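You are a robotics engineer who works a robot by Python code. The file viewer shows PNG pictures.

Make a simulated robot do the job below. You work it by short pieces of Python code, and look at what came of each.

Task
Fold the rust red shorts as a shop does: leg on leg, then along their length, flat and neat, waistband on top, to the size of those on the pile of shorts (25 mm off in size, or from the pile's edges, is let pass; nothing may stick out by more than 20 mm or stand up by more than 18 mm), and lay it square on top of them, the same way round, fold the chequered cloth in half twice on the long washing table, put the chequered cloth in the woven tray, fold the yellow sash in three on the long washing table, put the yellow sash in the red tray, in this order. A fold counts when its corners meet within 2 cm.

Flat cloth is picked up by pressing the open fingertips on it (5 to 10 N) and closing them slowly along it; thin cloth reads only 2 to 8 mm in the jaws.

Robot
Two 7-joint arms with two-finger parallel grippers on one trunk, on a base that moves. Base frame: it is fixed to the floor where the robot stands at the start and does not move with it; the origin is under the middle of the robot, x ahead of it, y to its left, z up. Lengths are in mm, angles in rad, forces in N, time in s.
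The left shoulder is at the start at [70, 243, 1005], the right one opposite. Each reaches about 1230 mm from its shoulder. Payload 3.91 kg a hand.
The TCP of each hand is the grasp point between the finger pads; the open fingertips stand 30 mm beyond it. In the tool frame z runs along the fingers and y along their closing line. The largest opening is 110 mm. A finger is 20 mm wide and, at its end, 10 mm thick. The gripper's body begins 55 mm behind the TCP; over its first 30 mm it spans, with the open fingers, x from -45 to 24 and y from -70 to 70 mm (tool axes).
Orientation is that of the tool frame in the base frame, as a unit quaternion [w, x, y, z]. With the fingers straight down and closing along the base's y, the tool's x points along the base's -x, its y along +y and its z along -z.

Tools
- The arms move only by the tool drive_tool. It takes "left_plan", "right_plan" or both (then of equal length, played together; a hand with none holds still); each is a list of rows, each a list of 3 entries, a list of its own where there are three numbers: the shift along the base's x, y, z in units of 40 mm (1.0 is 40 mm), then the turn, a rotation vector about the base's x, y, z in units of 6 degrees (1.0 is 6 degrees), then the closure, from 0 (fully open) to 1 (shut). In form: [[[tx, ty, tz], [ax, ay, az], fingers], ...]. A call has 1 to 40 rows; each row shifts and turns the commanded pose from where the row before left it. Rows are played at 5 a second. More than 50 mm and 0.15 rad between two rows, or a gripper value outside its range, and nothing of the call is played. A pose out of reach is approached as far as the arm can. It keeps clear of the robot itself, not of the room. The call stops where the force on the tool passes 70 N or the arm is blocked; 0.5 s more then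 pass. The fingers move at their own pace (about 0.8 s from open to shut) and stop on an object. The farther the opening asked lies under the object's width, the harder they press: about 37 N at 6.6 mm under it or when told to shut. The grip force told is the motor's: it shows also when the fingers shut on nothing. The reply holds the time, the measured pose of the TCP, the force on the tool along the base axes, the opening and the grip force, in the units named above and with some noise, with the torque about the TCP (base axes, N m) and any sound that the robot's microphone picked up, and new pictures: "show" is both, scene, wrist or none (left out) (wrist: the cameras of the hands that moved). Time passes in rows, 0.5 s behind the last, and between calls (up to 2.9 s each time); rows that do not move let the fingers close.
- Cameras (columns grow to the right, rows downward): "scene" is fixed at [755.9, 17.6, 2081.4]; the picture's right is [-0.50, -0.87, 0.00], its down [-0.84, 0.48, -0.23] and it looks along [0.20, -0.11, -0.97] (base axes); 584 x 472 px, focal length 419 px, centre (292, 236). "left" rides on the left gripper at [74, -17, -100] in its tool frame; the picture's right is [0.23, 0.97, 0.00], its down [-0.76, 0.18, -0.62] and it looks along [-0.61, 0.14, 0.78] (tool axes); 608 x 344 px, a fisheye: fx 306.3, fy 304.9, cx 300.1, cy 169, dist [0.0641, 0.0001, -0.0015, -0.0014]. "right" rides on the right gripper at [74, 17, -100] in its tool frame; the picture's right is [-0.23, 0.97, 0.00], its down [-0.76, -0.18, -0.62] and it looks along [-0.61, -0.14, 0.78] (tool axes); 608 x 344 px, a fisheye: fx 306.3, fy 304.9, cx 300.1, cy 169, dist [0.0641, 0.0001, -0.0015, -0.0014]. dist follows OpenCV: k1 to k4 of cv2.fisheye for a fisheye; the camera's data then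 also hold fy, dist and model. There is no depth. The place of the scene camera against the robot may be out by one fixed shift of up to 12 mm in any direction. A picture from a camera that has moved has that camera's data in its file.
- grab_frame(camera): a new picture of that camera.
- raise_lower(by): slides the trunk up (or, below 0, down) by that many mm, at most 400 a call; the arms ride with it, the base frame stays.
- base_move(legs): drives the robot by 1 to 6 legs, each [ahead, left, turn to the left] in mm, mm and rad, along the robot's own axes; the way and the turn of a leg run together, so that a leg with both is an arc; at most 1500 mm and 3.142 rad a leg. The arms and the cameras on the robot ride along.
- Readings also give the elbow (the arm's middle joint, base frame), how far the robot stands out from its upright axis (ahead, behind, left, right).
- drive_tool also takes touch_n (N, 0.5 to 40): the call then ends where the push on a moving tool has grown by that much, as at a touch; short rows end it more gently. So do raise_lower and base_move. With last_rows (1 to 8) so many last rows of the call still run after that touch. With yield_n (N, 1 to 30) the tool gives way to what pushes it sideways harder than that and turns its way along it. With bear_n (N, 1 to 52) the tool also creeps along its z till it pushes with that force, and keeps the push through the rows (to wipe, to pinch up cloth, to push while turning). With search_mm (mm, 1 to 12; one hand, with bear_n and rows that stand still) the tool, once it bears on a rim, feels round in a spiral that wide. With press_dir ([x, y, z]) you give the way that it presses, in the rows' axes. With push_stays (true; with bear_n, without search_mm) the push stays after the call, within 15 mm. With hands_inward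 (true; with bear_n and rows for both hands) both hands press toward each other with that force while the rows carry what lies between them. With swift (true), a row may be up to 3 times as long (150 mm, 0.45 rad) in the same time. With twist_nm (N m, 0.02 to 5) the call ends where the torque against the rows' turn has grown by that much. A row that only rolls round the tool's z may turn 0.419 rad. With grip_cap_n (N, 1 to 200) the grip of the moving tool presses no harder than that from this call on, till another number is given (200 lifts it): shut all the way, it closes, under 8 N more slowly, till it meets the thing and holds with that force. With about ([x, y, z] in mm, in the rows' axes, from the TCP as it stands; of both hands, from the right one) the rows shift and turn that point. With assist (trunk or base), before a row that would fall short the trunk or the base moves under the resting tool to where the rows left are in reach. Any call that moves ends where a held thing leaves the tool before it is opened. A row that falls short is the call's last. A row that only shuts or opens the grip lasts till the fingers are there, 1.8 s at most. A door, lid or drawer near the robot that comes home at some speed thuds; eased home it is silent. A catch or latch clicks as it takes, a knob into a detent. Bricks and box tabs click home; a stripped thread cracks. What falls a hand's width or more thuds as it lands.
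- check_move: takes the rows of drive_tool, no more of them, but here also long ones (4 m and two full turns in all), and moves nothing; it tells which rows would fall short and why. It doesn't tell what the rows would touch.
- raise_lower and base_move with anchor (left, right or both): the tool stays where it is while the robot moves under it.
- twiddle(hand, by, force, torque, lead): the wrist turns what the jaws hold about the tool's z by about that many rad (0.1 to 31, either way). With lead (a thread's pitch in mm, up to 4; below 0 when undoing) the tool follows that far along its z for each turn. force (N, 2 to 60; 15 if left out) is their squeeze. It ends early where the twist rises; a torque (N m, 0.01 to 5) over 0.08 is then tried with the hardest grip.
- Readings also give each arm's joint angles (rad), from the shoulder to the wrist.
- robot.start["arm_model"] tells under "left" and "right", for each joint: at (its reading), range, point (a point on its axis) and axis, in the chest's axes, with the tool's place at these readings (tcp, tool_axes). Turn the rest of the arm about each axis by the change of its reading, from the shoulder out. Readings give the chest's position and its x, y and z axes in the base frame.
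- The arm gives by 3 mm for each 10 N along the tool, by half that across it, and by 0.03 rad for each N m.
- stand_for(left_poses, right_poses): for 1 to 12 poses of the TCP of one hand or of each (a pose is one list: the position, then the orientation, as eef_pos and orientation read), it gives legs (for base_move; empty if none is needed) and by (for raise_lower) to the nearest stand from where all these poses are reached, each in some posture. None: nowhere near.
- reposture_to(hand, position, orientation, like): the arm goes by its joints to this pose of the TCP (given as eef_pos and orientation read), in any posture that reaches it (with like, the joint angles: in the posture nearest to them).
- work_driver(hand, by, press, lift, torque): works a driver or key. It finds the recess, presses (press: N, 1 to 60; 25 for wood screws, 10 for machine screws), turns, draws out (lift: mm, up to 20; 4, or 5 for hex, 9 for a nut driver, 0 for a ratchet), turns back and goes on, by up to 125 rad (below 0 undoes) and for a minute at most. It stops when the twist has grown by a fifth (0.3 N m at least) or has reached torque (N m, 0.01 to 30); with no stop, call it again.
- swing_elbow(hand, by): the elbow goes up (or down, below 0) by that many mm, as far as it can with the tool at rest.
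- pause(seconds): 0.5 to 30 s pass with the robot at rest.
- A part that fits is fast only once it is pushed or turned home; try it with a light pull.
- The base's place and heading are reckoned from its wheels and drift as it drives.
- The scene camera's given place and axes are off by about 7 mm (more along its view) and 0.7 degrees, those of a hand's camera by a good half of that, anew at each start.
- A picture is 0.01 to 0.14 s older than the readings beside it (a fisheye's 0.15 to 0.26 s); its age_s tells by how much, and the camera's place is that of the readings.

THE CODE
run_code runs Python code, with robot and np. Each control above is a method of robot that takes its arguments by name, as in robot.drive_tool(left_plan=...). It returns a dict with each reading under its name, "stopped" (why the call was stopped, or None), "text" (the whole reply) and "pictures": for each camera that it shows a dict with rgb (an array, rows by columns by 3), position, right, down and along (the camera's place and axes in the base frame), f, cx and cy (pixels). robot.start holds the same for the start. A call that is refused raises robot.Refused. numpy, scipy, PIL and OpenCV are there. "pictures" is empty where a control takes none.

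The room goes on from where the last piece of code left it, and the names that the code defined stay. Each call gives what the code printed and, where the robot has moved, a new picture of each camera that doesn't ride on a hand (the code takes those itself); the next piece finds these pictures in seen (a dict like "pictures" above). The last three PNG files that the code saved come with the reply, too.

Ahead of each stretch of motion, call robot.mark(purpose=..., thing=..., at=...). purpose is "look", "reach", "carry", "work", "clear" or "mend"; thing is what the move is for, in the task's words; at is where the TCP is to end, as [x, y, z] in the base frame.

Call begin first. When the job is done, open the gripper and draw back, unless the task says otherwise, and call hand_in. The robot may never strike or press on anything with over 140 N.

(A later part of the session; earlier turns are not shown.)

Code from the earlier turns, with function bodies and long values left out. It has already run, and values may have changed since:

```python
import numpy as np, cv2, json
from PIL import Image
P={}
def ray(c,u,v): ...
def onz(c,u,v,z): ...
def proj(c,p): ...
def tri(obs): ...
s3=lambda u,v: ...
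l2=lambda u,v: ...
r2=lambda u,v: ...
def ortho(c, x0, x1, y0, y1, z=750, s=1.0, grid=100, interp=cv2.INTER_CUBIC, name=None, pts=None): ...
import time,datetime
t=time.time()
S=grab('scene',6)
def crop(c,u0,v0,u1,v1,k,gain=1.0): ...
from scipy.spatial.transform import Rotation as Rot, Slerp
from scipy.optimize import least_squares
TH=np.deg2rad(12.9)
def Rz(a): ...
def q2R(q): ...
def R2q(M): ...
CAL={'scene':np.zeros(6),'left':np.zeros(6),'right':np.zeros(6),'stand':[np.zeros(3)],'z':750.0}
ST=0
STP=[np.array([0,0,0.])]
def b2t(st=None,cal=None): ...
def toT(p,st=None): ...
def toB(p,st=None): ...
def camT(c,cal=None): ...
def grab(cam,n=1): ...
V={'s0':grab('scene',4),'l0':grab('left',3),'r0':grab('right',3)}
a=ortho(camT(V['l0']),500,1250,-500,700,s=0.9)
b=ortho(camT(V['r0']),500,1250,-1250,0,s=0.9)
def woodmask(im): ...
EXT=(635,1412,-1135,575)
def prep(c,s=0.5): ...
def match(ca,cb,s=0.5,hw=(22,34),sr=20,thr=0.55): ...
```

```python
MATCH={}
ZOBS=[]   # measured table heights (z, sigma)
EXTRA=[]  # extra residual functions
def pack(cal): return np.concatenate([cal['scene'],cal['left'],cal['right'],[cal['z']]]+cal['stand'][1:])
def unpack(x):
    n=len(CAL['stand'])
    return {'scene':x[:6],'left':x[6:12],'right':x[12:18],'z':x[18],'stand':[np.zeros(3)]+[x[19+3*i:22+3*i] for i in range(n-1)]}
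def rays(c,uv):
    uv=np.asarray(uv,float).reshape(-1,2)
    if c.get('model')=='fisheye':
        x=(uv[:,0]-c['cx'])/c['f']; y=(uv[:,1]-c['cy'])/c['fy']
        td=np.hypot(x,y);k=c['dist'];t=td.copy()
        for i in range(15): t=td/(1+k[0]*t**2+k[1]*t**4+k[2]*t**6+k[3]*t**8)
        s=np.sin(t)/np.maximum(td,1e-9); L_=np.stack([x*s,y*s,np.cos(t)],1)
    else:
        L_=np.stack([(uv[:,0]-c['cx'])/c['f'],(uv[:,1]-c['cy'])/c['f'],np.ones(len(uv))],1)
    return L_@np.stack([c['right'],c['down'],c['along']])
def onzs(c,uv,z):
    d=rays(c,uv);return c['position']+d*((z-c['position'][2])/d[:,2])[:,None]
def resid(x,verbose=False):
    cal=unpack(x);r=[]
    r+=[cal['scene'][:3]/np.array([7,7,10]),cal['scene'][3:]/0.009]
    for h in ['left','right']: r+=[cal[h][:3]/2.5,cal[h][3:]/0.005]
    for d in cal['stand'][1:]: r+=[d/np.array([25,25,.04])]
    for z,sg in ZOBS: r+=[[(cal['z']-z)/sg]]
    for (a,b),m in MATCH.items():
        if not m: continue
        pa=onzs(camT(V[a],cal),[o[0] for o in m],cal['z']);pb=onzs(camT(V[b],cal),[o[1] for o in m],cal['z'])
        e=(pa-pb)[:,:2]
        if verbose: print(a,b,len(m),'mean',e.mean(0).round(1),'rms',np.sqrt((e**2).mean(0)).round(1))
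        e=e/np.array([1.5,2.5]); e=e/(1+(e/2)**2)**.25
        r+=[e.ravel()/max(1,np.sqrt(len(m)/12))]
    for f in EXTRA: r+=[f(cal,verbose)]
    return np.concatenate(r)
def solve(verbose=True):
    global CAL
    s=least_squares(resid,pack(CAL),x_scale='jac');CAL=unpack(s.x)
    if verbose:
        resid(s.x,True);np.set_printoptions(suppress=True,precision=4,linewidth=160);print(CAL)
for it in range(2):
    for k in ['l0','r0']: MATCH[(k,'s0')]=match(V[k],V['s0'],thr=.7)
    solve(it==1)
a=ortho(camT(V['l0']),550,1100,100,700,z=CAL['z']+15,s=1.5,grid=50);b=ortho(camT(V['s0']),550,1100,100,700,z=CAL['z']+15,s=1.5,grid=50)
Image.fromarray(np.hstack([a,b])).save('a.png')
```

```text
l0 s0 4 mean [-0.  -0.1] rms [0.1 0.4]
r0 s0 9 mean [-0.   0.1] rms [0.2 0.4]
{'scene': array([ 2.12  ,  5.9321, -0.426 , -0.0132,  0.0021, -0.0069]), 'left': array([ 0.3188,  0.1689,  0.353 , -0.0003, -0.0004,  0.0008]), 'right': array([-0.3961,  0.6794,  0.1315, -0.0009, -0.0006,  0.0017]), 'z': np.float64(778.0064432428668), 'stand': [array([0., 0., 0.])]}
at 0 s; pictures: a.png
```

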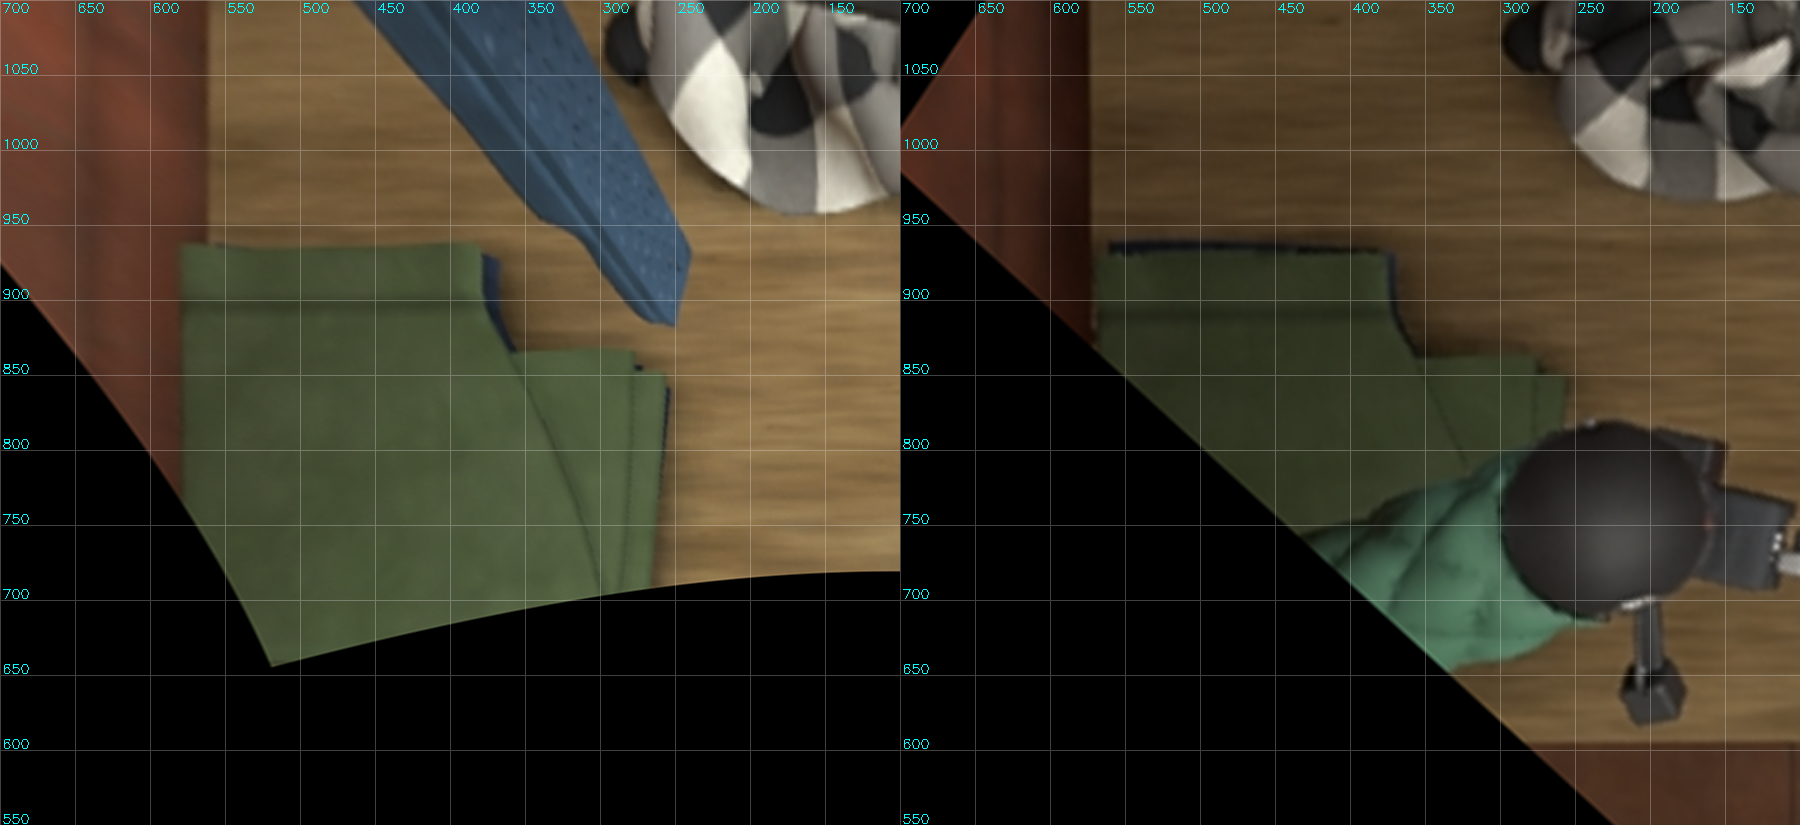

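```python
def plane(c,o,e1,e2,n1,n2,step):
    a,b=np.meshgrid(np.arange(n1)*step,np.arange(n2)*step,indexing='ij')
    p=np.array(o)+a[...,None]*np.array(e1)+b[...,None]*np.array(e2)
    uv=proj(camT(c),p).astype(np.float32)
    return cv2.remap(c['rgb'],uv[...,0],uv[...,1],cv2.INTER_LINEAR)
def hp(im,s1=1.2,s2=8):
    m=cv2.erode(((im[...,0].astype(int)-im[...,1]>18)&(im[...,0]>1.45*im[...,1])).astype(np.uint8),np.ones((7,7))).astype(np.float32)
    g=np.log(im.astype(np.float32).mean(2)+1)
    f=lambda sg:cv2.GaussianBlur(g*m,(0,0),sg)/(cv2.GaussianBlur(m,(0,0),sg)+1e-6)
    return (f(s1)-f(s2))*m,m
for Uw in range(570,720,10):
    A,ma=hp(plane(V['l0'],[850,Uw,1000],[0,0,-1],[1,0,0],110,200,2));B,mb=hp(plane(V['s0'],[850,Uw,1000],[0,0,-1],[1,0,0],110,200,2))
    m=(ma*mb)>0
    print(Uw,m.sum(),np.corrcoef(A[m],B[m])[0,1].round(2) if m.sum()>50 else None)
a=crop(V['l0'],440,0,608,344,3,1.3);b=crop(V['s0'],0,300,168,472,6,2.0)
Image.fromarray(np.hstack([a,b])).save('a.png')
```

```text
570 5216 0.01
580 5481 0.06
590 5629 0.17
600 5148 0.08
610 4454 -0.19
620 3655 -0.21
630 2917 0.82
640 2256 0.5
650 1668 0.25
660 1165 -0.08
670 753 -0.16
680 431 -0.1
690 199 0.21
700 54 0.62
710 0 None
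at 0 s; pictures: a.png
```

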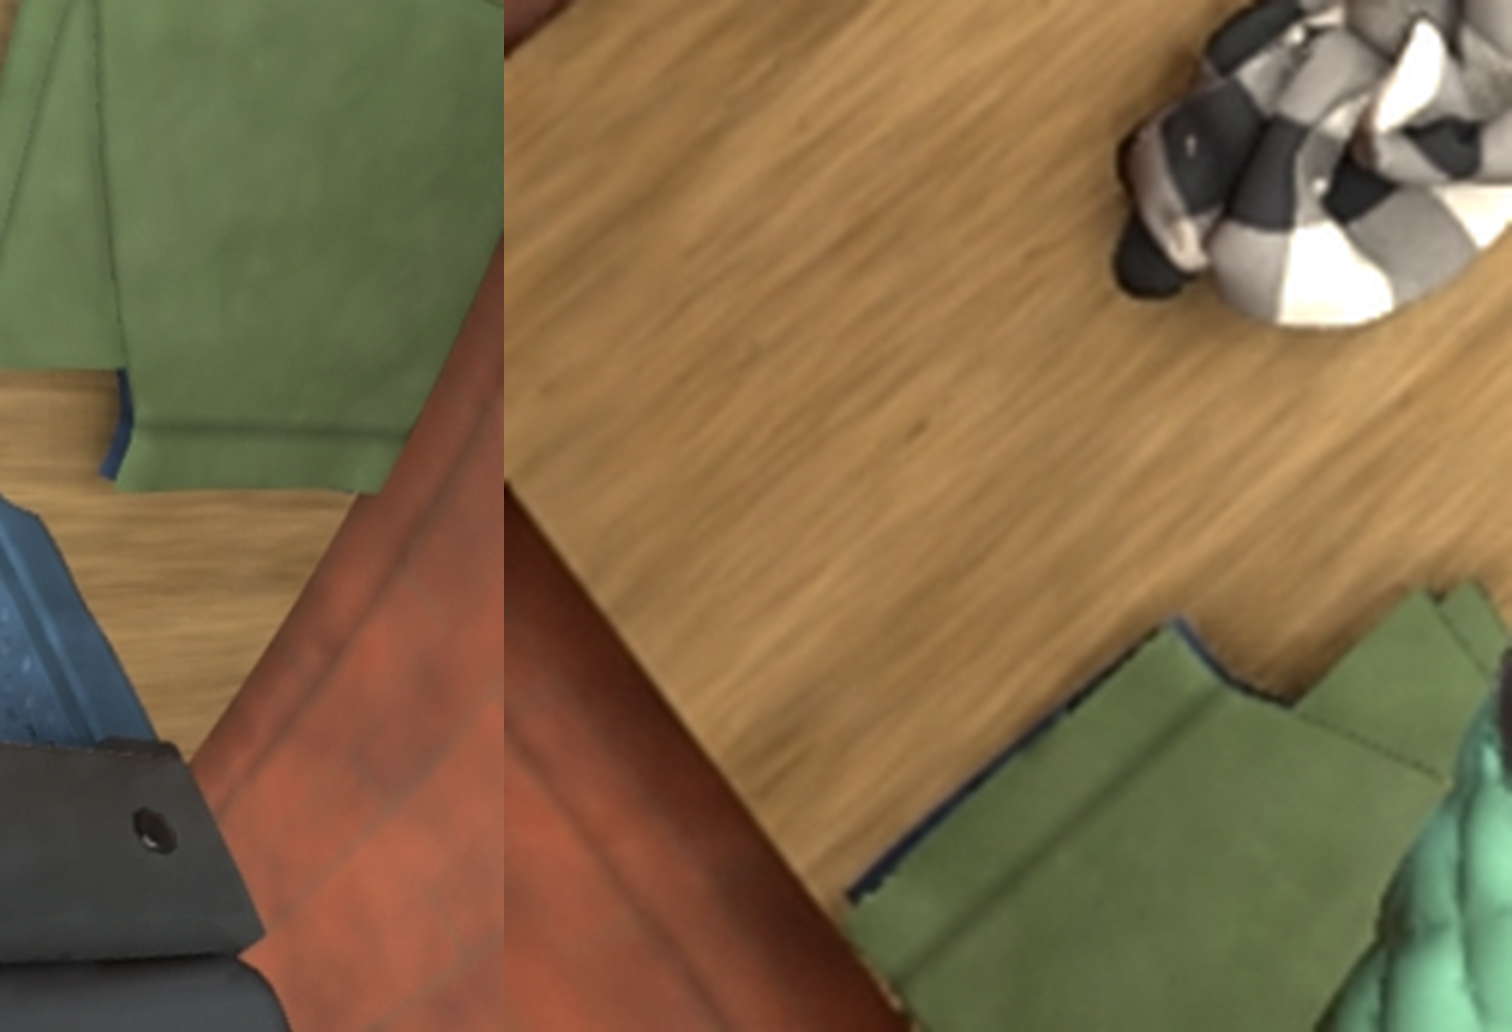

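```python
np.set_printoptions(suppress=True,precision=1,linewidth=170)
RD=dict(robot.start)
R0=np.diag([-1.,1,-1])
def ori(yaw=0,lean=0,leandir=None):
    # yaw in deg about z; lean: fingers tip toward direction leandir (deg, 0=+W, 90=+U), default along yaw
    if leandir is None: leandir=yaw
    a=np.deg2rad(leandir); ax=np.array([np.sin(a),-np.cos(a),0])
    return Rot.from_rotvec(ax*np.deg2rad(lean)).as_matrix()@Rz(np.deg2rad(yaw))@R0
def pose(h):
    M,t=b2t(); return M@np.array(RD[h+'_eef_pos'])+t, M@q2R(RD[h+'_orientation'])
GR={'left':110.,'right':110.}
def upd(r,show=True):
    for k,v in r.items():
        if k!='pictures': RD[k]=v
    if show: status(r)
    return r
def status(r=None):
    M,t=b2t()
    if r is not None and r.get('stopped'): print('STOPPED:',r['stopped'])
    if r is not None:
        known=('clock','left_','right_','trunk travel','robot x','stands out','chest ')
        for l in r['text'].split('\n'):
            if l and not l.startswith(known): print('  >',l)
    for h in ['left','right']:
        p,Q=pose(h)
        print(h[0].upper(),p,'z',np.round(Q[:,2],2).tolist(),'y',np.round(Q[:,1],2).tolist(),'F',M@np.array(RD[h+'_wrist_force']),'open',RD[h+'_opening'],'grip',RD[h+'_finger_force'],'elb',toT(RD[h+'_elbow']).round(0),'q',np.round(RD[h+'_joint angles'],2).tolist())
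    print('t',RD['clock'],'wall',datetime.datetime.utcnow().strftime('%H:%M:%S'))
def mark(purpose,thing,atT): robot.mark(purpose=purpose,thing=thing,at=[float(x) for x in toB(atT).round(0)])
def basepose():
    x,y,a=RD['robot x, y, heading']; M,t=b2t(); p=M@np.array([x,y,0])+t
    return p[0],p[1],a+np.arctan2(M[1,0],M[0,0])
def drive_base(Wt,Ut,head=0.0,**kw):
    global ST
    w,u,a=basepose(); d=np.array([Wt-w,Ut-u,0]); th=head-a
    leg=Rz(-a-th/2)@d/(np.sinc(th/2/np.pi))
    r=robot.base_move(legs=[[float(leg[0]),float(leg[1]),float(th)]],**kw)
    upd(r,False)
    M,t=b2t(); x,y,_=RD['robot x, y, heading']; piv=np.array([x,y,0.])
    dd=M@piv+t-Rz(-TH)@piv
    CAL['stand'].append(np.array([dd[0],dd[1],CAL['stand'][ST][2]])); STP.append(piv); ST=len(STP)-1
    status(r); print('base',basepose()); return r
mark('reach','yellow sash',[1080,-720,1000])
upd(robot.raise_lower(by=230))
drive_base(320,-450,0.0)
V['s1']=grab('scene',3);V['l1']=grab('left',2);V['r1']=grab('right',2)
Image.fromarray(np.vstack([V['l1']['rgb'],V['r1']['rgb']])).resize((1216,1376),Image.LANCZOS).save('w.png')
```

```text
L [ 750.2  104.5 1266.7] z [-0.0, 0.0, -1.0] y [0.22, 0.98, 0.0] F [0.7 0.3 0.4] open 110.0 grip 0.0 elb [ 569.  524. 1244.] q [1.54, 0.88, -1.08, 1.9, 1.7, -2.02, 1.04]
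R [ 554.3 -473.2 1227.3] z [-0.0, 0.0, -1.0] y [0.22, 0.98, 0.0] F [-0.7  0.4 -0.5] open 110.0 grip 0.1 elb [ 196. -760. 1204.] q [1.39, 1.05, -0.95, 2.06, 1.7, -2.01, 1.0]
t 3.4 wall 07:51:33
L [1027.  -195.  1266.9] z [-0.0, 0.0, -1.0] y [0.01, 1.0, 0.0] F [ 0.3  0.4 -0.5] open 110.0 grip 0.1 elb [ 765.  180. 1243.] q [1.54, 0.88, -1.08, 1.9, 1.7, -2.02, 1.04]
R [ 956.1 -801.7 1228.9] z [-0.0, -0.0, -1.0] y [0.01, 1.0, -0.0] F [ 0.3  0.4 -0.2] open 110.0 grip 0.1 elb [  667. -1157.  1201.] q [1.39, 1.05, -0.95, 2.06, 1.7, -2.01, 1.0]
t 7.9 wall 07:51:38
base (np.float64(317.4825347445422), np.float64(-455.6788014952863), np.float64(-0.012147473507268525))
at 8 s; pictures: scene, w.png
```

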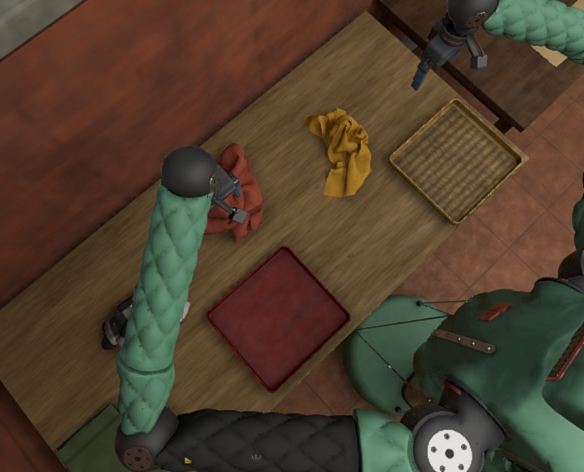

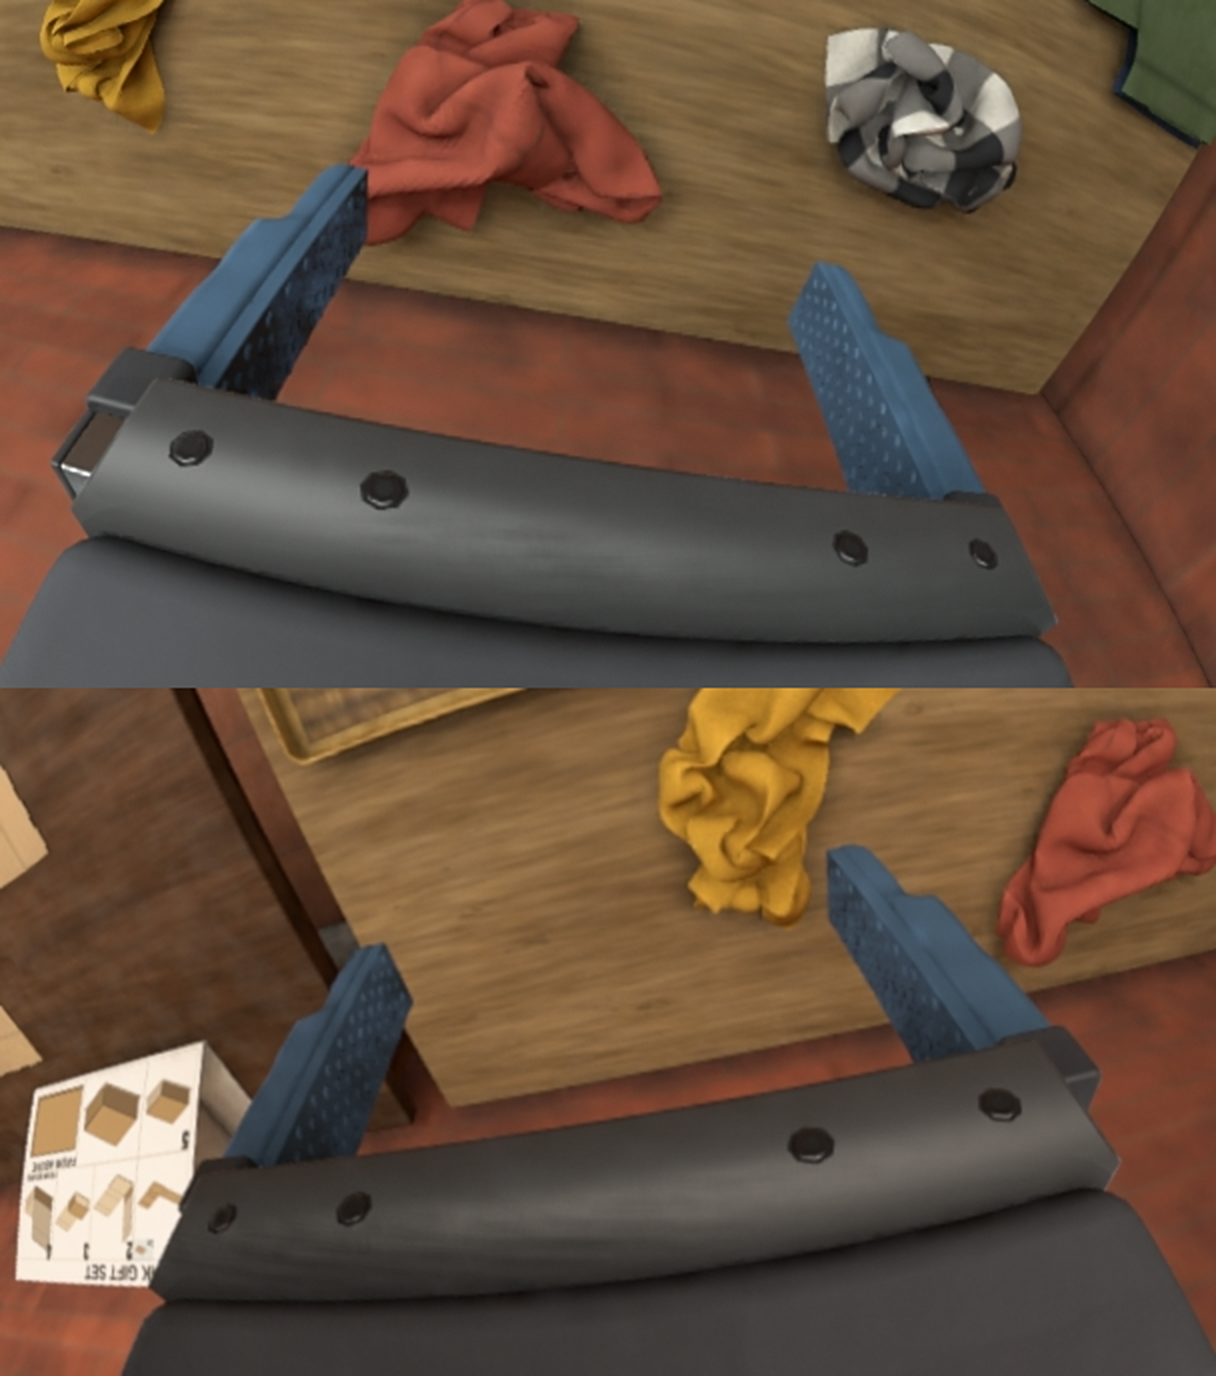

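```python
EXT=(615,1375,-1105,555)
def prep(c,s=0.5):
    im=ortho(camT(c),*EXT,z=CAL['z'],s=s,grid=0,interp=cv2.INTER_LINEAR)
    m=woodmask(im)
    W_,U_=np.meshgrid(EXT[1]-(np.arange(im.shape[0])+.5)/s,EXT[3]-(np.arange(im.shape[1])+.5)/s,indexing='ij')
    m&=~((W_<945)&(U_<-745)); m&=~((W_<960)&(U_<30)&(U_>-335)&(W_>620))
    m=cv2.erode(m.astype(np.uint8),np.ones((11,11))).astype(np.float32)
    g=np.log(im.astype(np.float32).mean(2)+1)
    f=lambda sg:cv2.GaussianBlur(g*m,(0,0),sg)/(cv2.GaussianBlur(m,(0,0),sg)+1e-6)
    return (f(1.1 if c['name']!='scene' else .6)-f(6))*m,m
for it in range(3):
    for k in [('l0','s0'),('r0','s0'),('l1','s0'),('r1','s0'),('l1','r1'),('l0','l1')]: MATCH[k]=match(V[k[0]],V[k[1]],thr=.7,hw=(18,30))
    solve(False)
def showcal():
    resid(pack(CAL),True)
    for k,v in CAL.items(): print(k,np.round(np.array(v),4).tolist())
showcal()
def multi(cs,ext,z,s,name='a.png',grid=50,gain=None,pts=None):
    ims=[]
    for c in cs:
        im=ortho(camT(c),*ext,z=z,s=s,grid=grid,pts=pts)
        g=1.35 if c['name']=='scene' else 1.1
        ims.append(np.clip(im*float(g),0,255).astype(np.uint8))
    Image.fromarray(np.hstack(ims)).save(name)
multi([V['s0'],V['l1'],V['r1']],(1000,1400,-480,-60),805,1.55)
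ortho(camT(V['s0']),550,1450,-1200,650,z=CAL['z'],s=1,name='o.png');
```

```text
l0 s0 11 mean [ 0.3 -0.3] rms [0.8 0.8]
r0 s0 16 mean [-0.6  0.6] rms [1.6 0.8]
l1 s0 98 mean [-0.1  0.1] rms [0.2 1.3]
r1 s0 69 mean [ 0.1 -0.2] rms [0.2 0.9]
l1 r1 27 mean [-0.2  0. ] rms [0.3 1.4]
l0 l1 4 mean [-0.1 -0.7] rms [0.3 1. ]
scene [-0.8785, 9.2187, 0.0613, -0.0114, 0.0048, -0.0049]
left [0.3258, 0.1031, 1.9641, -0.0018, -0.0003, 0.0001]
right [-1.3031, 1.1157, -1.3587, 0.0028, 0.003, 0.0023]
z 778.6882
stand [[0.0, 0.0, 0.0], [-3.5272, 3.6, -0.0042]]
at 8 s; pictures: a.png, o.png
```

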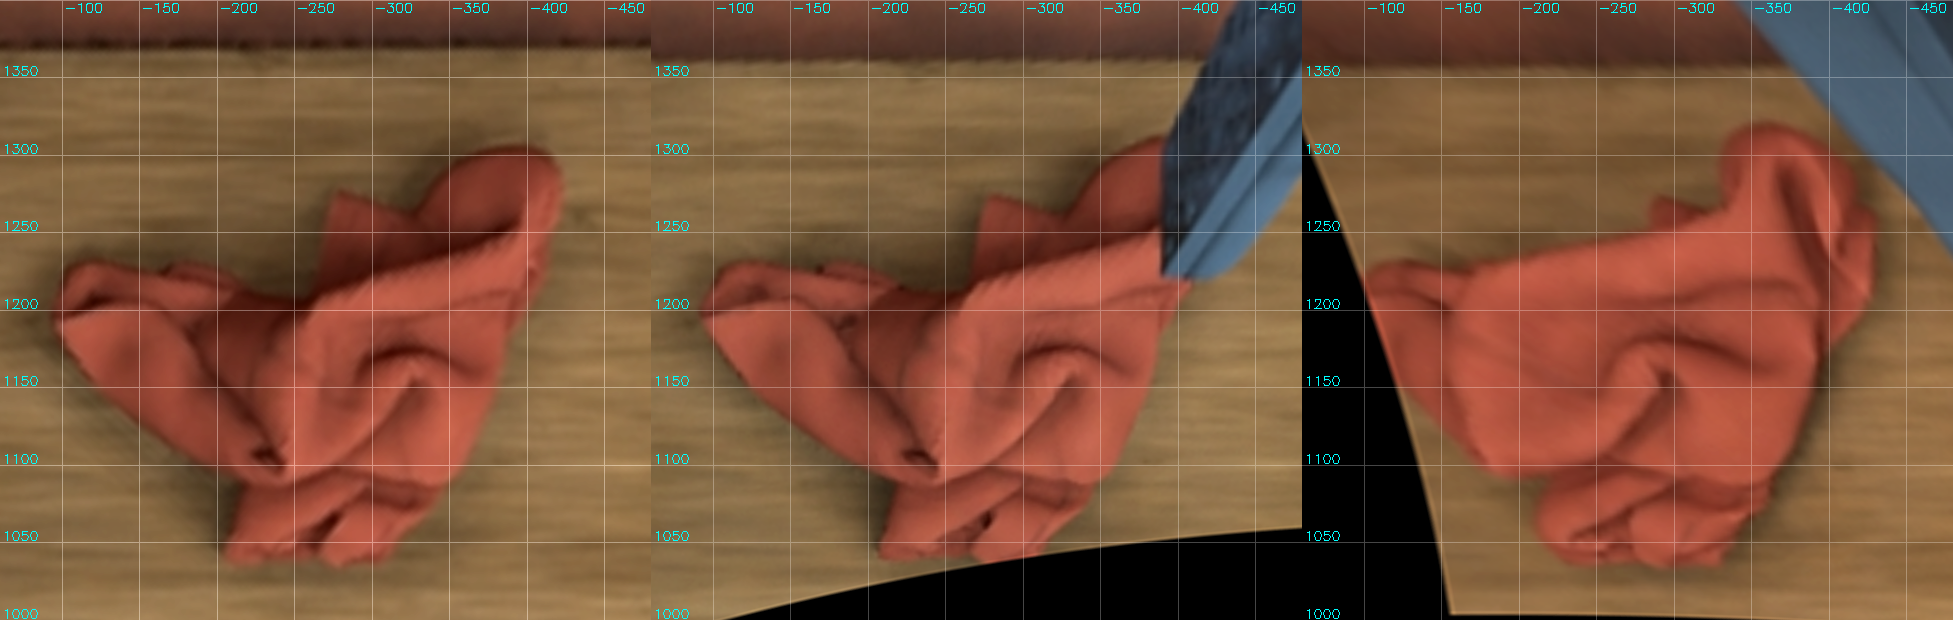

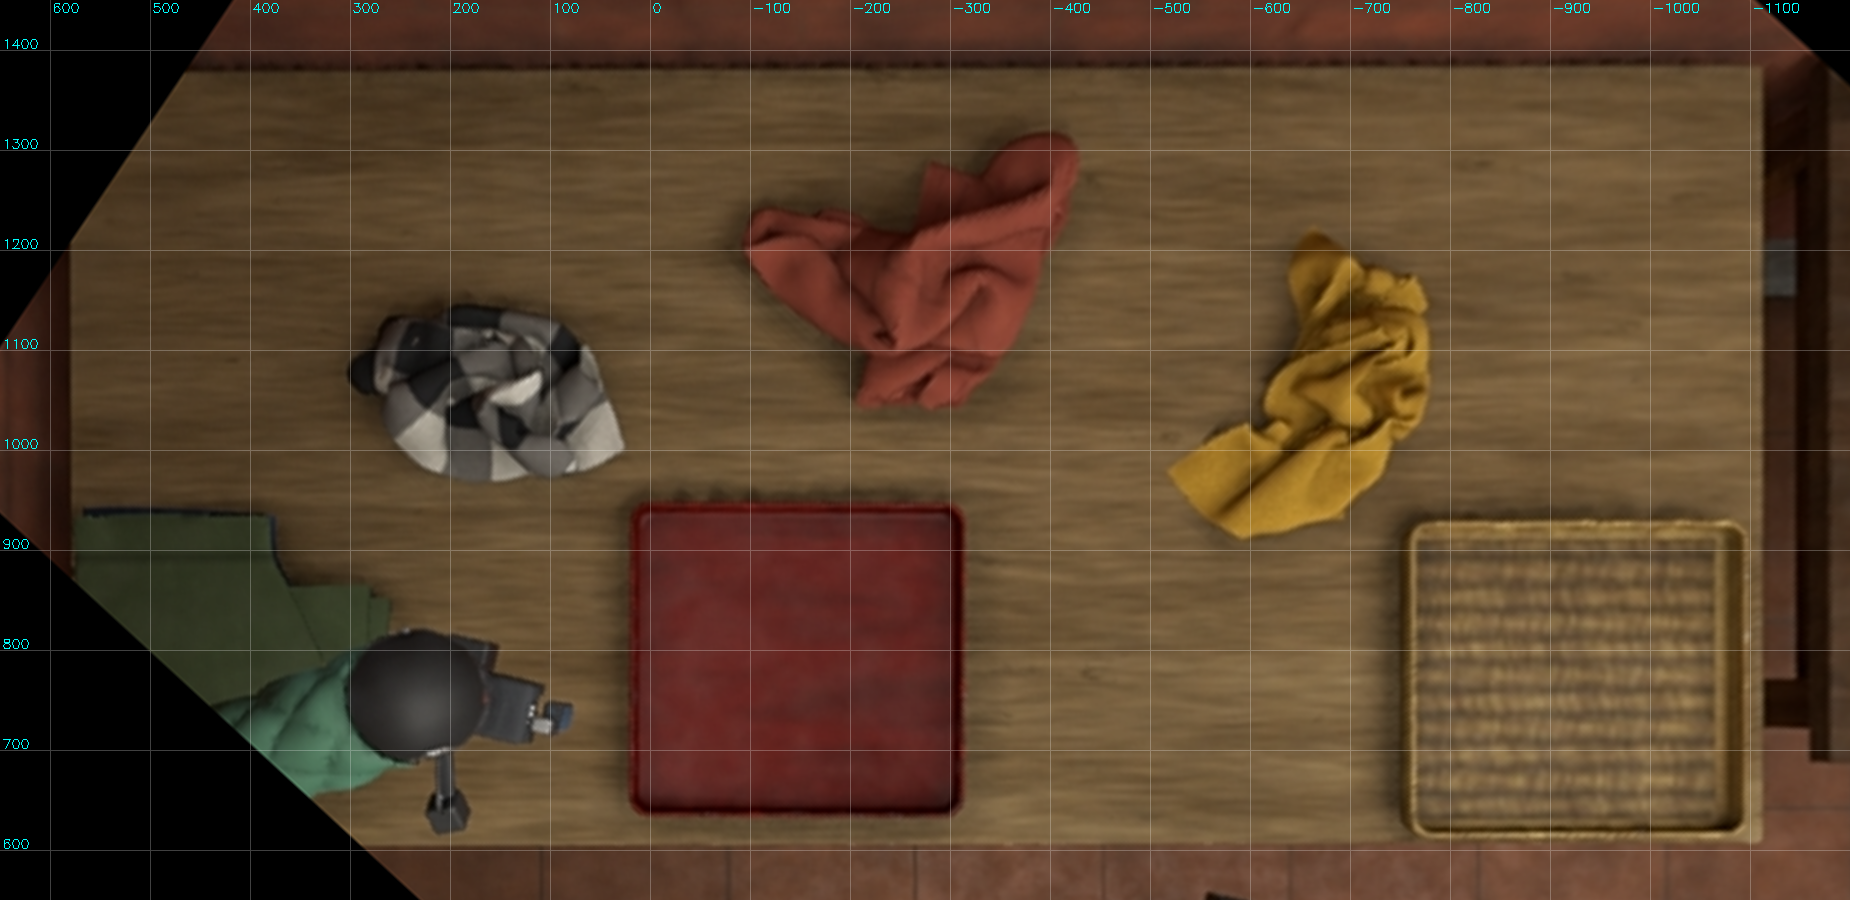

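```python
ZT=778.7
def interp_path(start,wps,T,ts):
    ks=[start]+wps; out=[]
    P_=np.array([k[0] for k in ks],float); G=np.array([k[2] for k in ks],float)
    sl=Slerp(T,Rot.from_matrix([k[1] for k in ks]))
    ts=np.clip(ts,0,T[-1])
    return np.stack([np.interp(ts,T,P_[:,i]) for i in range(3)],1),sl(ts),np.interp(ts,T,G)
def plan(L=None,R=None,v=220,vr=36,sm=0.5,vg=130,hold=0):
    H={h:w for h,w in (('left',L),('right',R)) if w}
    n=max(len(w) for w in H.values()); st={};W={}
    for h,w in H.items():
        p,Q=pose(h); cur=(p,Q,GR[h]); st[h]=cur; ws=[]
        for k in list(w)+[None]*(n-len(w)):
            if k is not None:
                k=list(k)+[None]*(3-len(k))
                cur=(np.array(k[0],float) if k[0] is not None else cur[0],k[1] if k[1] is not None else cur[1],k[2] if k[2] is not None else cur[2])
            ws.append(cur)
        W[h]=ws
    vs=v if hasattr(v,'__len__') else [v]*n
    T=[0]
    for i in range(n):
        d=1e-3
        for h in H:
            a=st[h] if i==0 else W[h][i-1]; b=W[h][i]
            d=max(d,np.linalg.norm(b[0]-a[0])/vs[i],np.rad2deg(Rot.from_matrix(b[1]@a[1].T).magnitude())/vr,abs(b[2]-a[2])/vg)
        T.append(T[-1]+d)
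    T=np.array(T); N=int(np.ceil((T[-1]+sm)/0.2-1e-6)); T=T*(N*0.2-sm)/T[-1]
    M,t=b2t(); rows={}; PATH.clear()
    for h in H:
        pp,QQ=st[h][0],Rot.from_matrix(st[h][1]); rr=[];PATH[h]=[]
        for j in range(1,N+1):
            ts=j*0.2-np.linspace(0,sm,11)
            p,Q,g=interp_path(st[h],W[h],T,ts); p=p.mean(0);Q=Q.mean();g=g.mean()
            d=M.T@(p-pp); rv=M.T@(Q*QQ.inv()).as_rotvec()
            rr.append([(d/40).tolist(),(np.rad2deg(rv)/6).tolist(),float(np.clip(1-g/110,0,1))]); pp,QQ=p,Q;PATH[h].append(p)
        rr+=[[[0,0,0],[0,0,0],rr[-1][2]] for _ in range(hold)]
        rows[h]=rr
    return rows,{h:W[h][-1][2] for h in H}
PATH={}
def chk(L=None,R=None,**kw):
    rows,g=plan(L,R,**kw); n=len(next(iter(rows.values())))
    k=int(np.ceil(n/40))
    def merge(rr):
        o=[]
        for i in range(0,len(rr),k):
            c=rr[i:i+k];Q=Rot.identity()
            for x in c: Q=Rot.from_rotvec(np.deg2rad(np.array(x[1])*6))*Q
            o.append([np.sum([x[0] for x in c],0).tolist(),(np.rad2deg(Q.as_rotvec())/6).tolist(),c[-1][2]])
        return o
    r=robot.check_move(**{h+'_plan':merge(rr) for h,rr in rows.items()})
    print('check',n,'rows:',r['text']); return r
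def go(L=None,R=None,v=220,vr=36,sm=0.5,vg=130,hold=0,quiet=False,**kw):
    rows,g=plan(L,R,v,vr,sm,vg,hold); n=len(next(iter(rows.values())))
    k=int(np.ceil(n/40)); m=int(np.ceil(n/k))
    for i in range(0,n,m):
        r=robot.drive_tool(**{h+'_plan':rr[i:i+m] for h,rr in rows.items()},**kw); upd(r,False)
        if r.get('stopped'): break
    if not r.get('stopped') or 'touch_n' in kw:
        for h in g: GR[h]=g[h]
    if not quiet or r.get('stopped'): status(r)
    return r
def shot(tag,cams='slr',n=1):
    for c in cams: V[c+tag]=grab({'s':'scene','l':'left','r':'right'}[c],n)
def wr(tag,cams='lr',k=2,name='w.png',flip=True):
    ims=[V[c+tag]['rgb'][::-1,::-1] if flip else V[c+tag]['rgb'] for c in cams]
    im=np.vstack(ims); Image.fromarray(im).resize((im.shape[1]*k,im.shape[0]*k),Image.LANCZOS).save(name)
Lw=[([1150,-250,1010],ori(0),70)]; Rw=[([975,-553,880],ori(0),50)]
chk(Lw,Rw)
```

```text
check 13 rows: every row is in reach
at 8 s; pictures: scene
```

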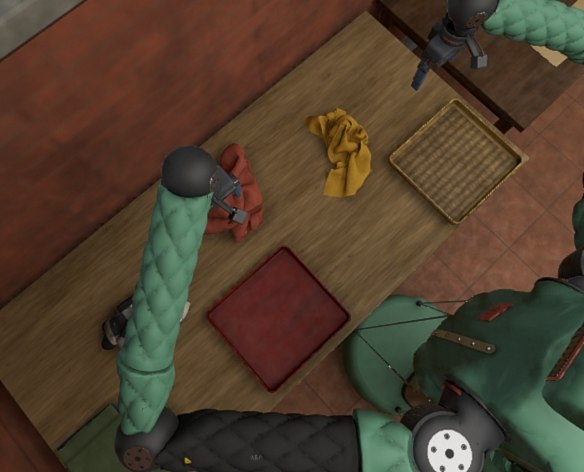

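```python
mark('reach','yellow sash',[975,-553,870])
go([([1075,-260,1010],ori(0),110)],[([975,-553,870],ori(0),50)],v=240)
shot('2','lr',2); wr('2')
multi([V['s0'],V['r2']],(880,1080,-700,-480),ZT+3,4,grid=20)
```

```text
> left joints allow a turn about the tool's z of: [4.014, -1.92]
  > right joints allow a turn about the tool's z of: [1.92, -4.189]
L [1072.1 -256.4 1014. ] z [-0.0, 0.0, -1.0] y [-0.0, 1.0, 0.0] F [-0.1 -0.5 -0.1] open 110.0 grip 0.1 elb [ 781.  157. 1185.] q [1.43, 0.83, -1.44, 1.87, 1.48, -1.62, 1.05]
R [ 976.  -552.1  869.4] z [0.0, 0.0, -1.0] y [-0.0, 1.0, 0.0] F [-0.8  0.4 -0.3] open 50.1 grip 0.0 elb [  780. -1019.  1081.] q [1.2, 0.7, -1.46, 1.99, 1.24, -1.56, 1.26]
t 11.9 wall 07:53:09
at 12 s; pictures: scene, w.png, a.png
```

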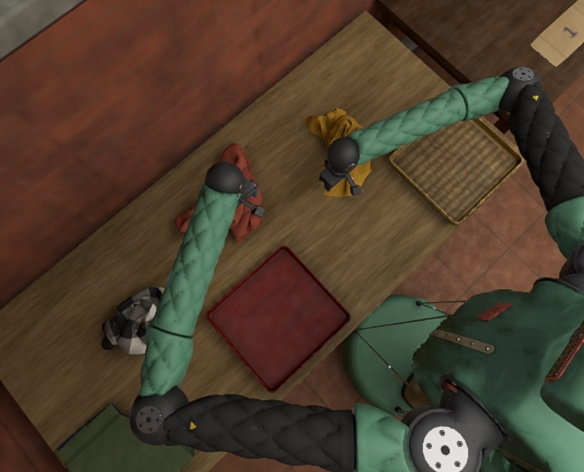

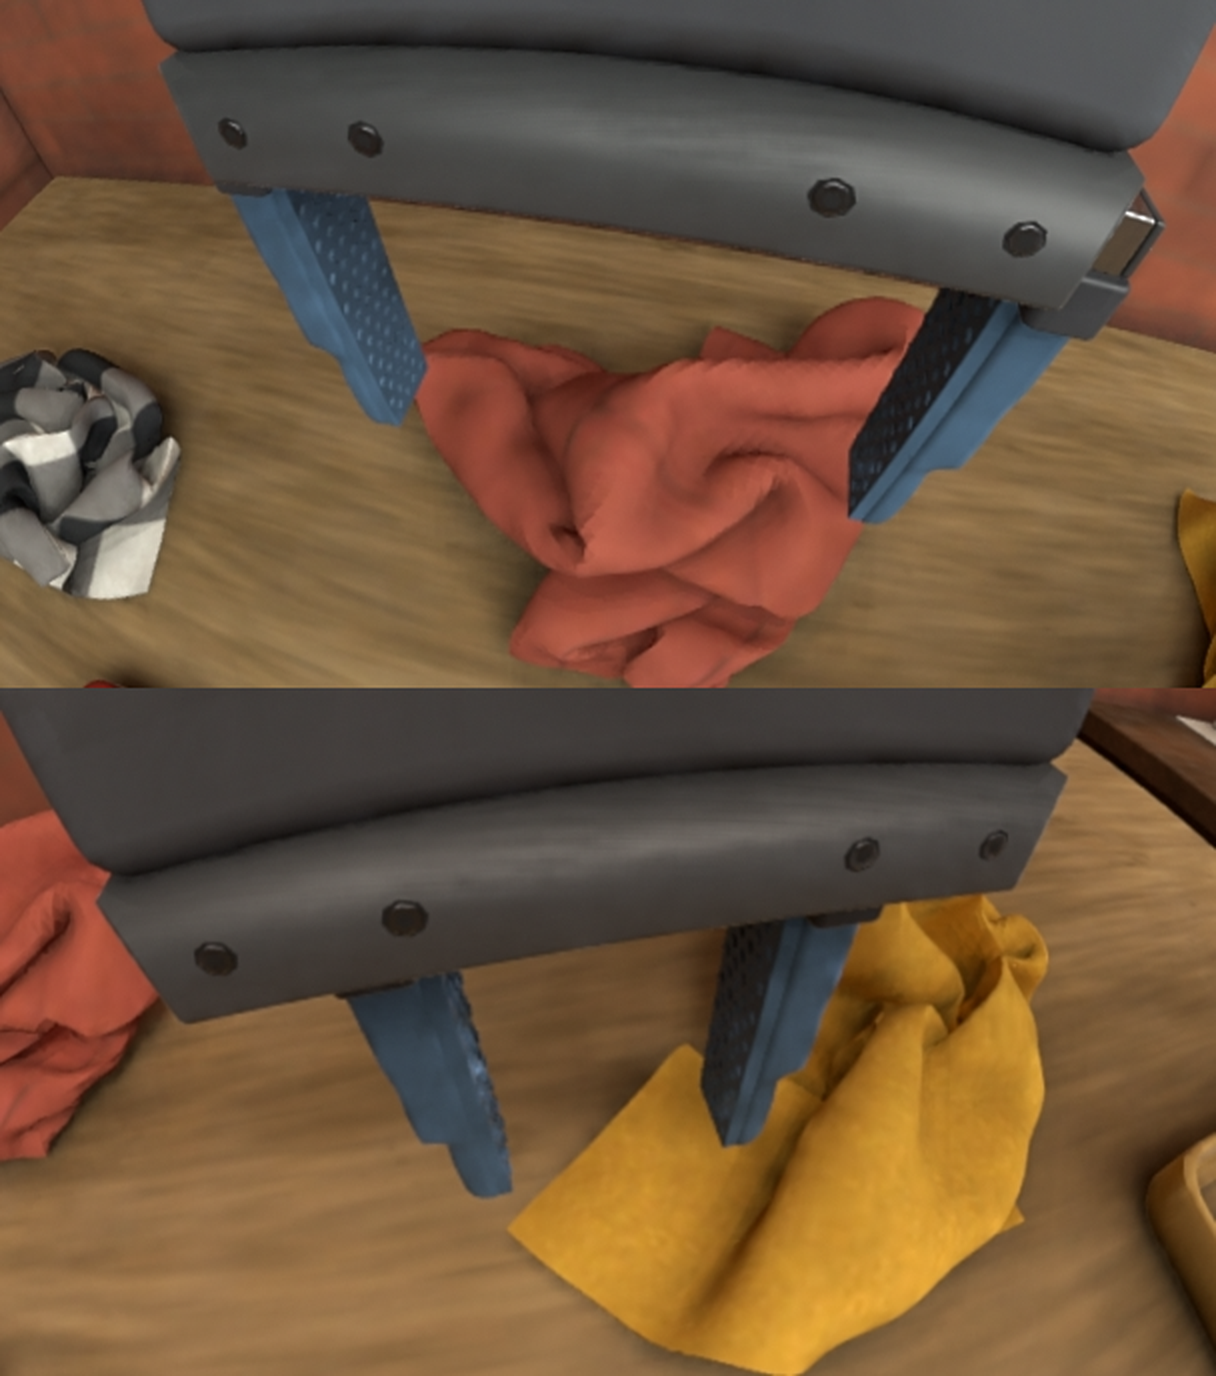

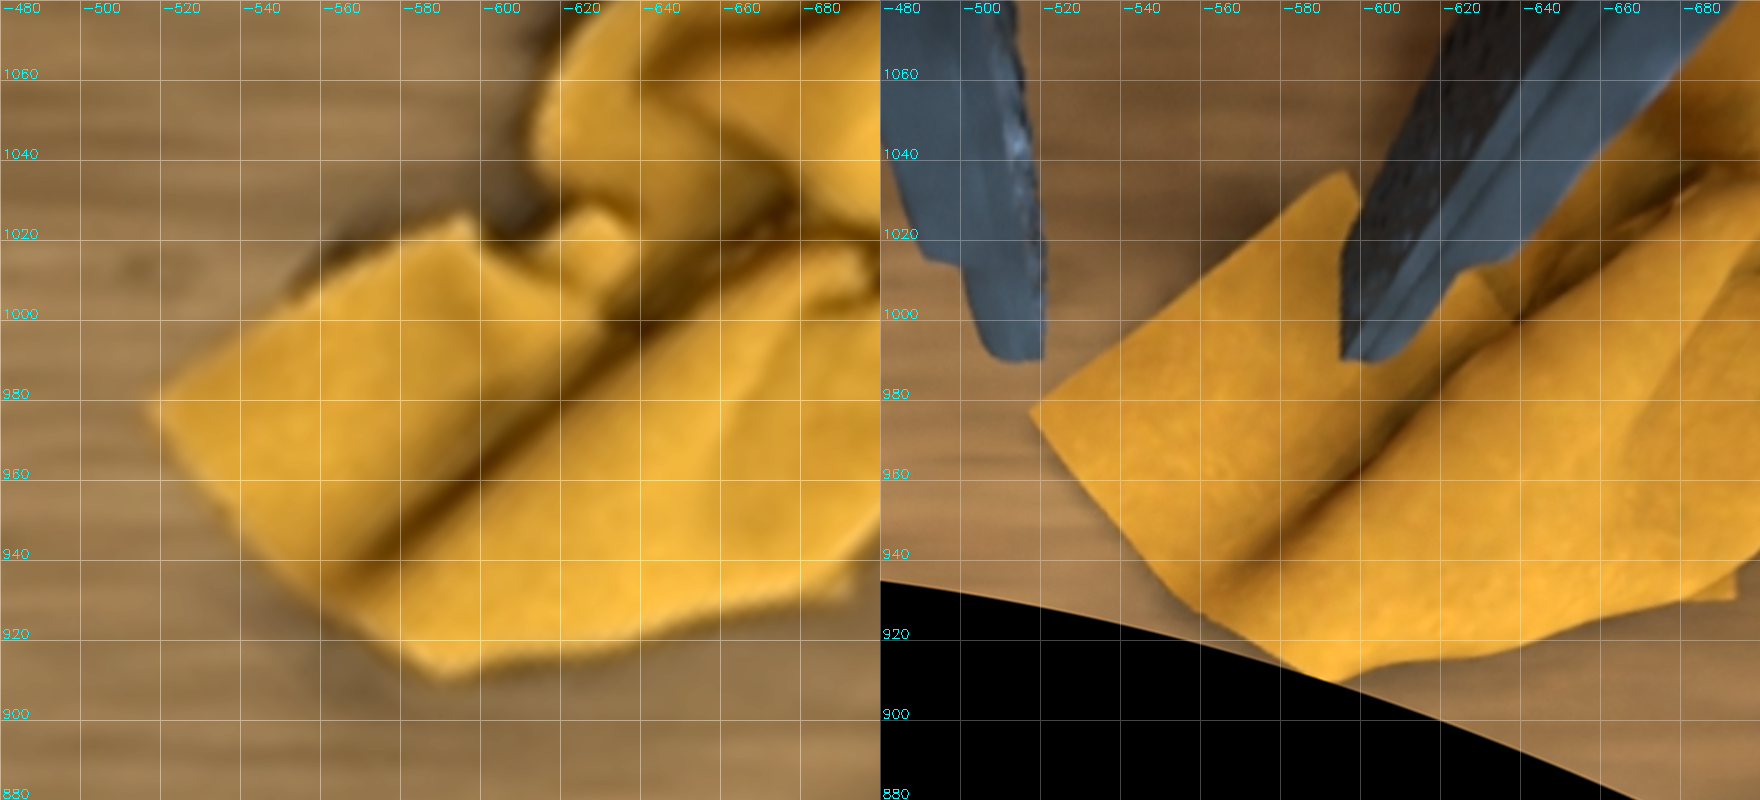

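```python
def rowsT(d,g,n=1):
    M,t=b2t(); return [[(M.T@np.array(d,float)/40/n).tolist(),[0,0,0],float(np.clip(1-g/110,0,1))] for _ in range(n)]
def close_rows(g0,n=8,pre=1,post=2):
    gs=[g0]*pre+list(np.linspace(g0,0,n+1)[1:])+[0]*post
    return [[[0,0,0],[0,0,0],float(np.clip(1-g/110,0,1))] for g in gs]
go(R=[([974,-555,819],None,50)],v=120,sm=.3)
r=upd(robot.drive_tool(right_plan=rowsT([0,0,-20],50,7),touch_n=5))
r=upd(robot.drive_tool(right_plan=close_rows(50,8,2),bear_n=7)); GR['right']=0
shot('3','r'); wr('3','r')
```

```text
> right joints allow a turn about the tool's z of: [2.094, -4.363]
L [1072.8 -257.5 1014.2] z [-0.0, 0.0, -1.0] y [-0.0, 1.0, 0.0] F [ 0.7 -0.5  1. ] open 110.0 grip 0.0 elb [ 785.  155. 1185.] q [1.43, 0.83, -1.44, 1.87, 1.48, -1.62, 1.05]
R [ 970.4 -554.4  819.7] z [0.0, 0.0, -1.0] y [-0.0, 1.0, 0.0] F [ 0.5  0.3 -0.4] open 50.1 grip 0.0 elb [  770. -1018.  1057.] q [1.14, 0.69, -1.49, 1.97, 1.18, -1.51, 1.25]
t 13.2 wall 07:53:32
STOPPED: stopped in row 5 (right hand): the force on the tool changed by as much as was asked; the commanded pose now lies on the row's line, as far along as the tool got
  > right joints allow a turn about the tool's z of: [2.094, -4.363]
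  > stopped in row 5 (right hand): the force on the tool changed by as much as was asked; the commanded pose now lies on the row's line, as far along as the tool got
L [1072.9 -257.5 1013.9] z [-0.0, 0.0, -1.0] y [-0.0, 1.0, 0.0] F [-0.4 -0.  -1.2] open 110.0 grip 0.0 elb [ 785.  155. 1185.] q [1.43, 0.83, -1.44, 1.87, 1.48, -1.62, 1.05]
R [ 971.4 -554.7  811.3] z [0.0, 0.0, -1.0] y [-0.0, 1.0, 0.0] F [-0.3 -0.1  1.8] open 50.1 grip 0.0 elb [  766. -1019.  1051.] q [1.13, 0.69, -1.49, 1.96, 1.17, -1.5, 1.25]
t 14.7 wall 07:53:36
  > right joints allow a turn about the tool's z of: [2.094, -4.363]
L [1072.9 -257.5 1014.1] z [-0.0, 0.0, -1.0] y [-0.0, 1.0, 0.0] F [ 0.3 -0.3  0.2] open 110.0 grip 0.1 elb [ 785.  155. 1185.] q [1.43, 0.83, -1.44, 1.87, 1.48, -1.62, 1.05]
R [ 971.4 -554.   810.2] z [0.0, 0.0, -1.0] y [0.0, 1.0, 0.0] F [-0.3 -1.4  7.1] open 0.2 grip 29.1 elb [  769. -1015.  1054.] q [1.13, 0.69, -1.49, 1.96, 1.17, -1.51, 1.25]
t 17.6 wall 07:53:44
at 18 s; pictures: scene, w.png
```

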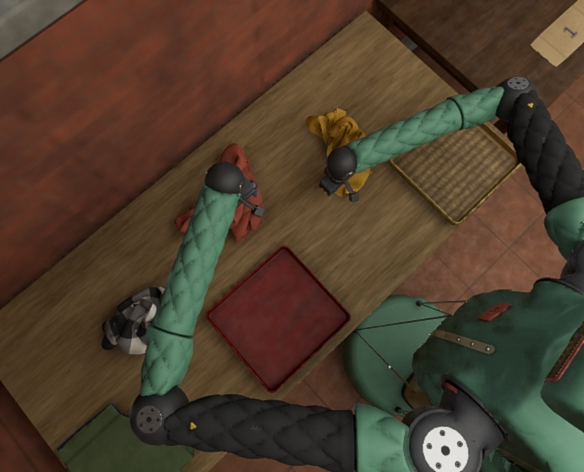

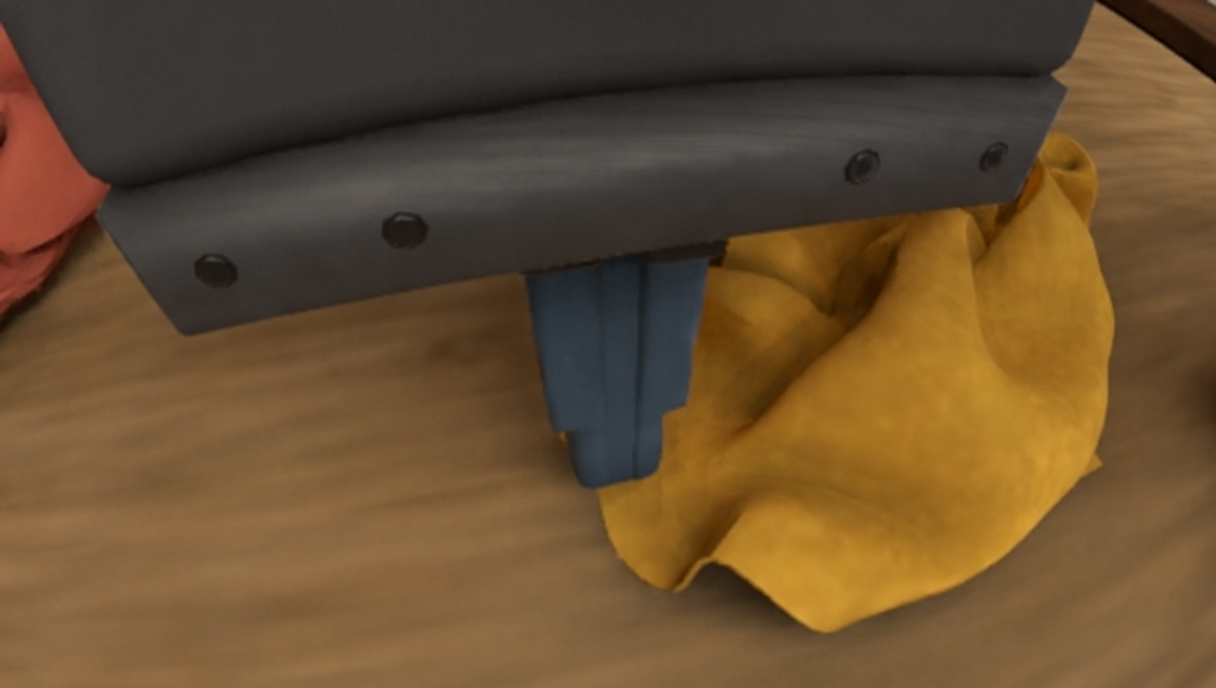

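```python
ZT=780.; ZOBS.append((779.5,1.0))
mark('carry','yellow sash',[1080,-950,1560])
go(R=[([980,-570,880],None,0),([1030,-700,1150],ori(0,10),0)],v=220)
shot('4','r'); wr('4','r')
```

```text
> right joints allow a turn about the tool's z of: [1.92, -4.014]
L [1071.9 -257.4 1013.3] z [-0.0, 0.0, -1.0] y [-0.0, 1.0, 0.0] F [-0.2  0.5  1.1] open 110.0 grip 0.1 elb [ 785.  157. 1186.] q [1.43, 0.83, -1.44, 1.87, 1.48, -1.62, 1.05]
R [1031.8 -701.4 1151.1] z [0.17, -0.0, -0.99] y [0.01, 1.0, -0.0] F [-0.1  0.3 -0.7] open 0.2 grip 28.2 elb [  724. -1105.  1215.] q [1.47, 0.91, -1.23, 2.01, 1.46, -1.75, 1.04]
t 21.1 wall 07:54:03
at 21 s; pictures: scene, w.png
```

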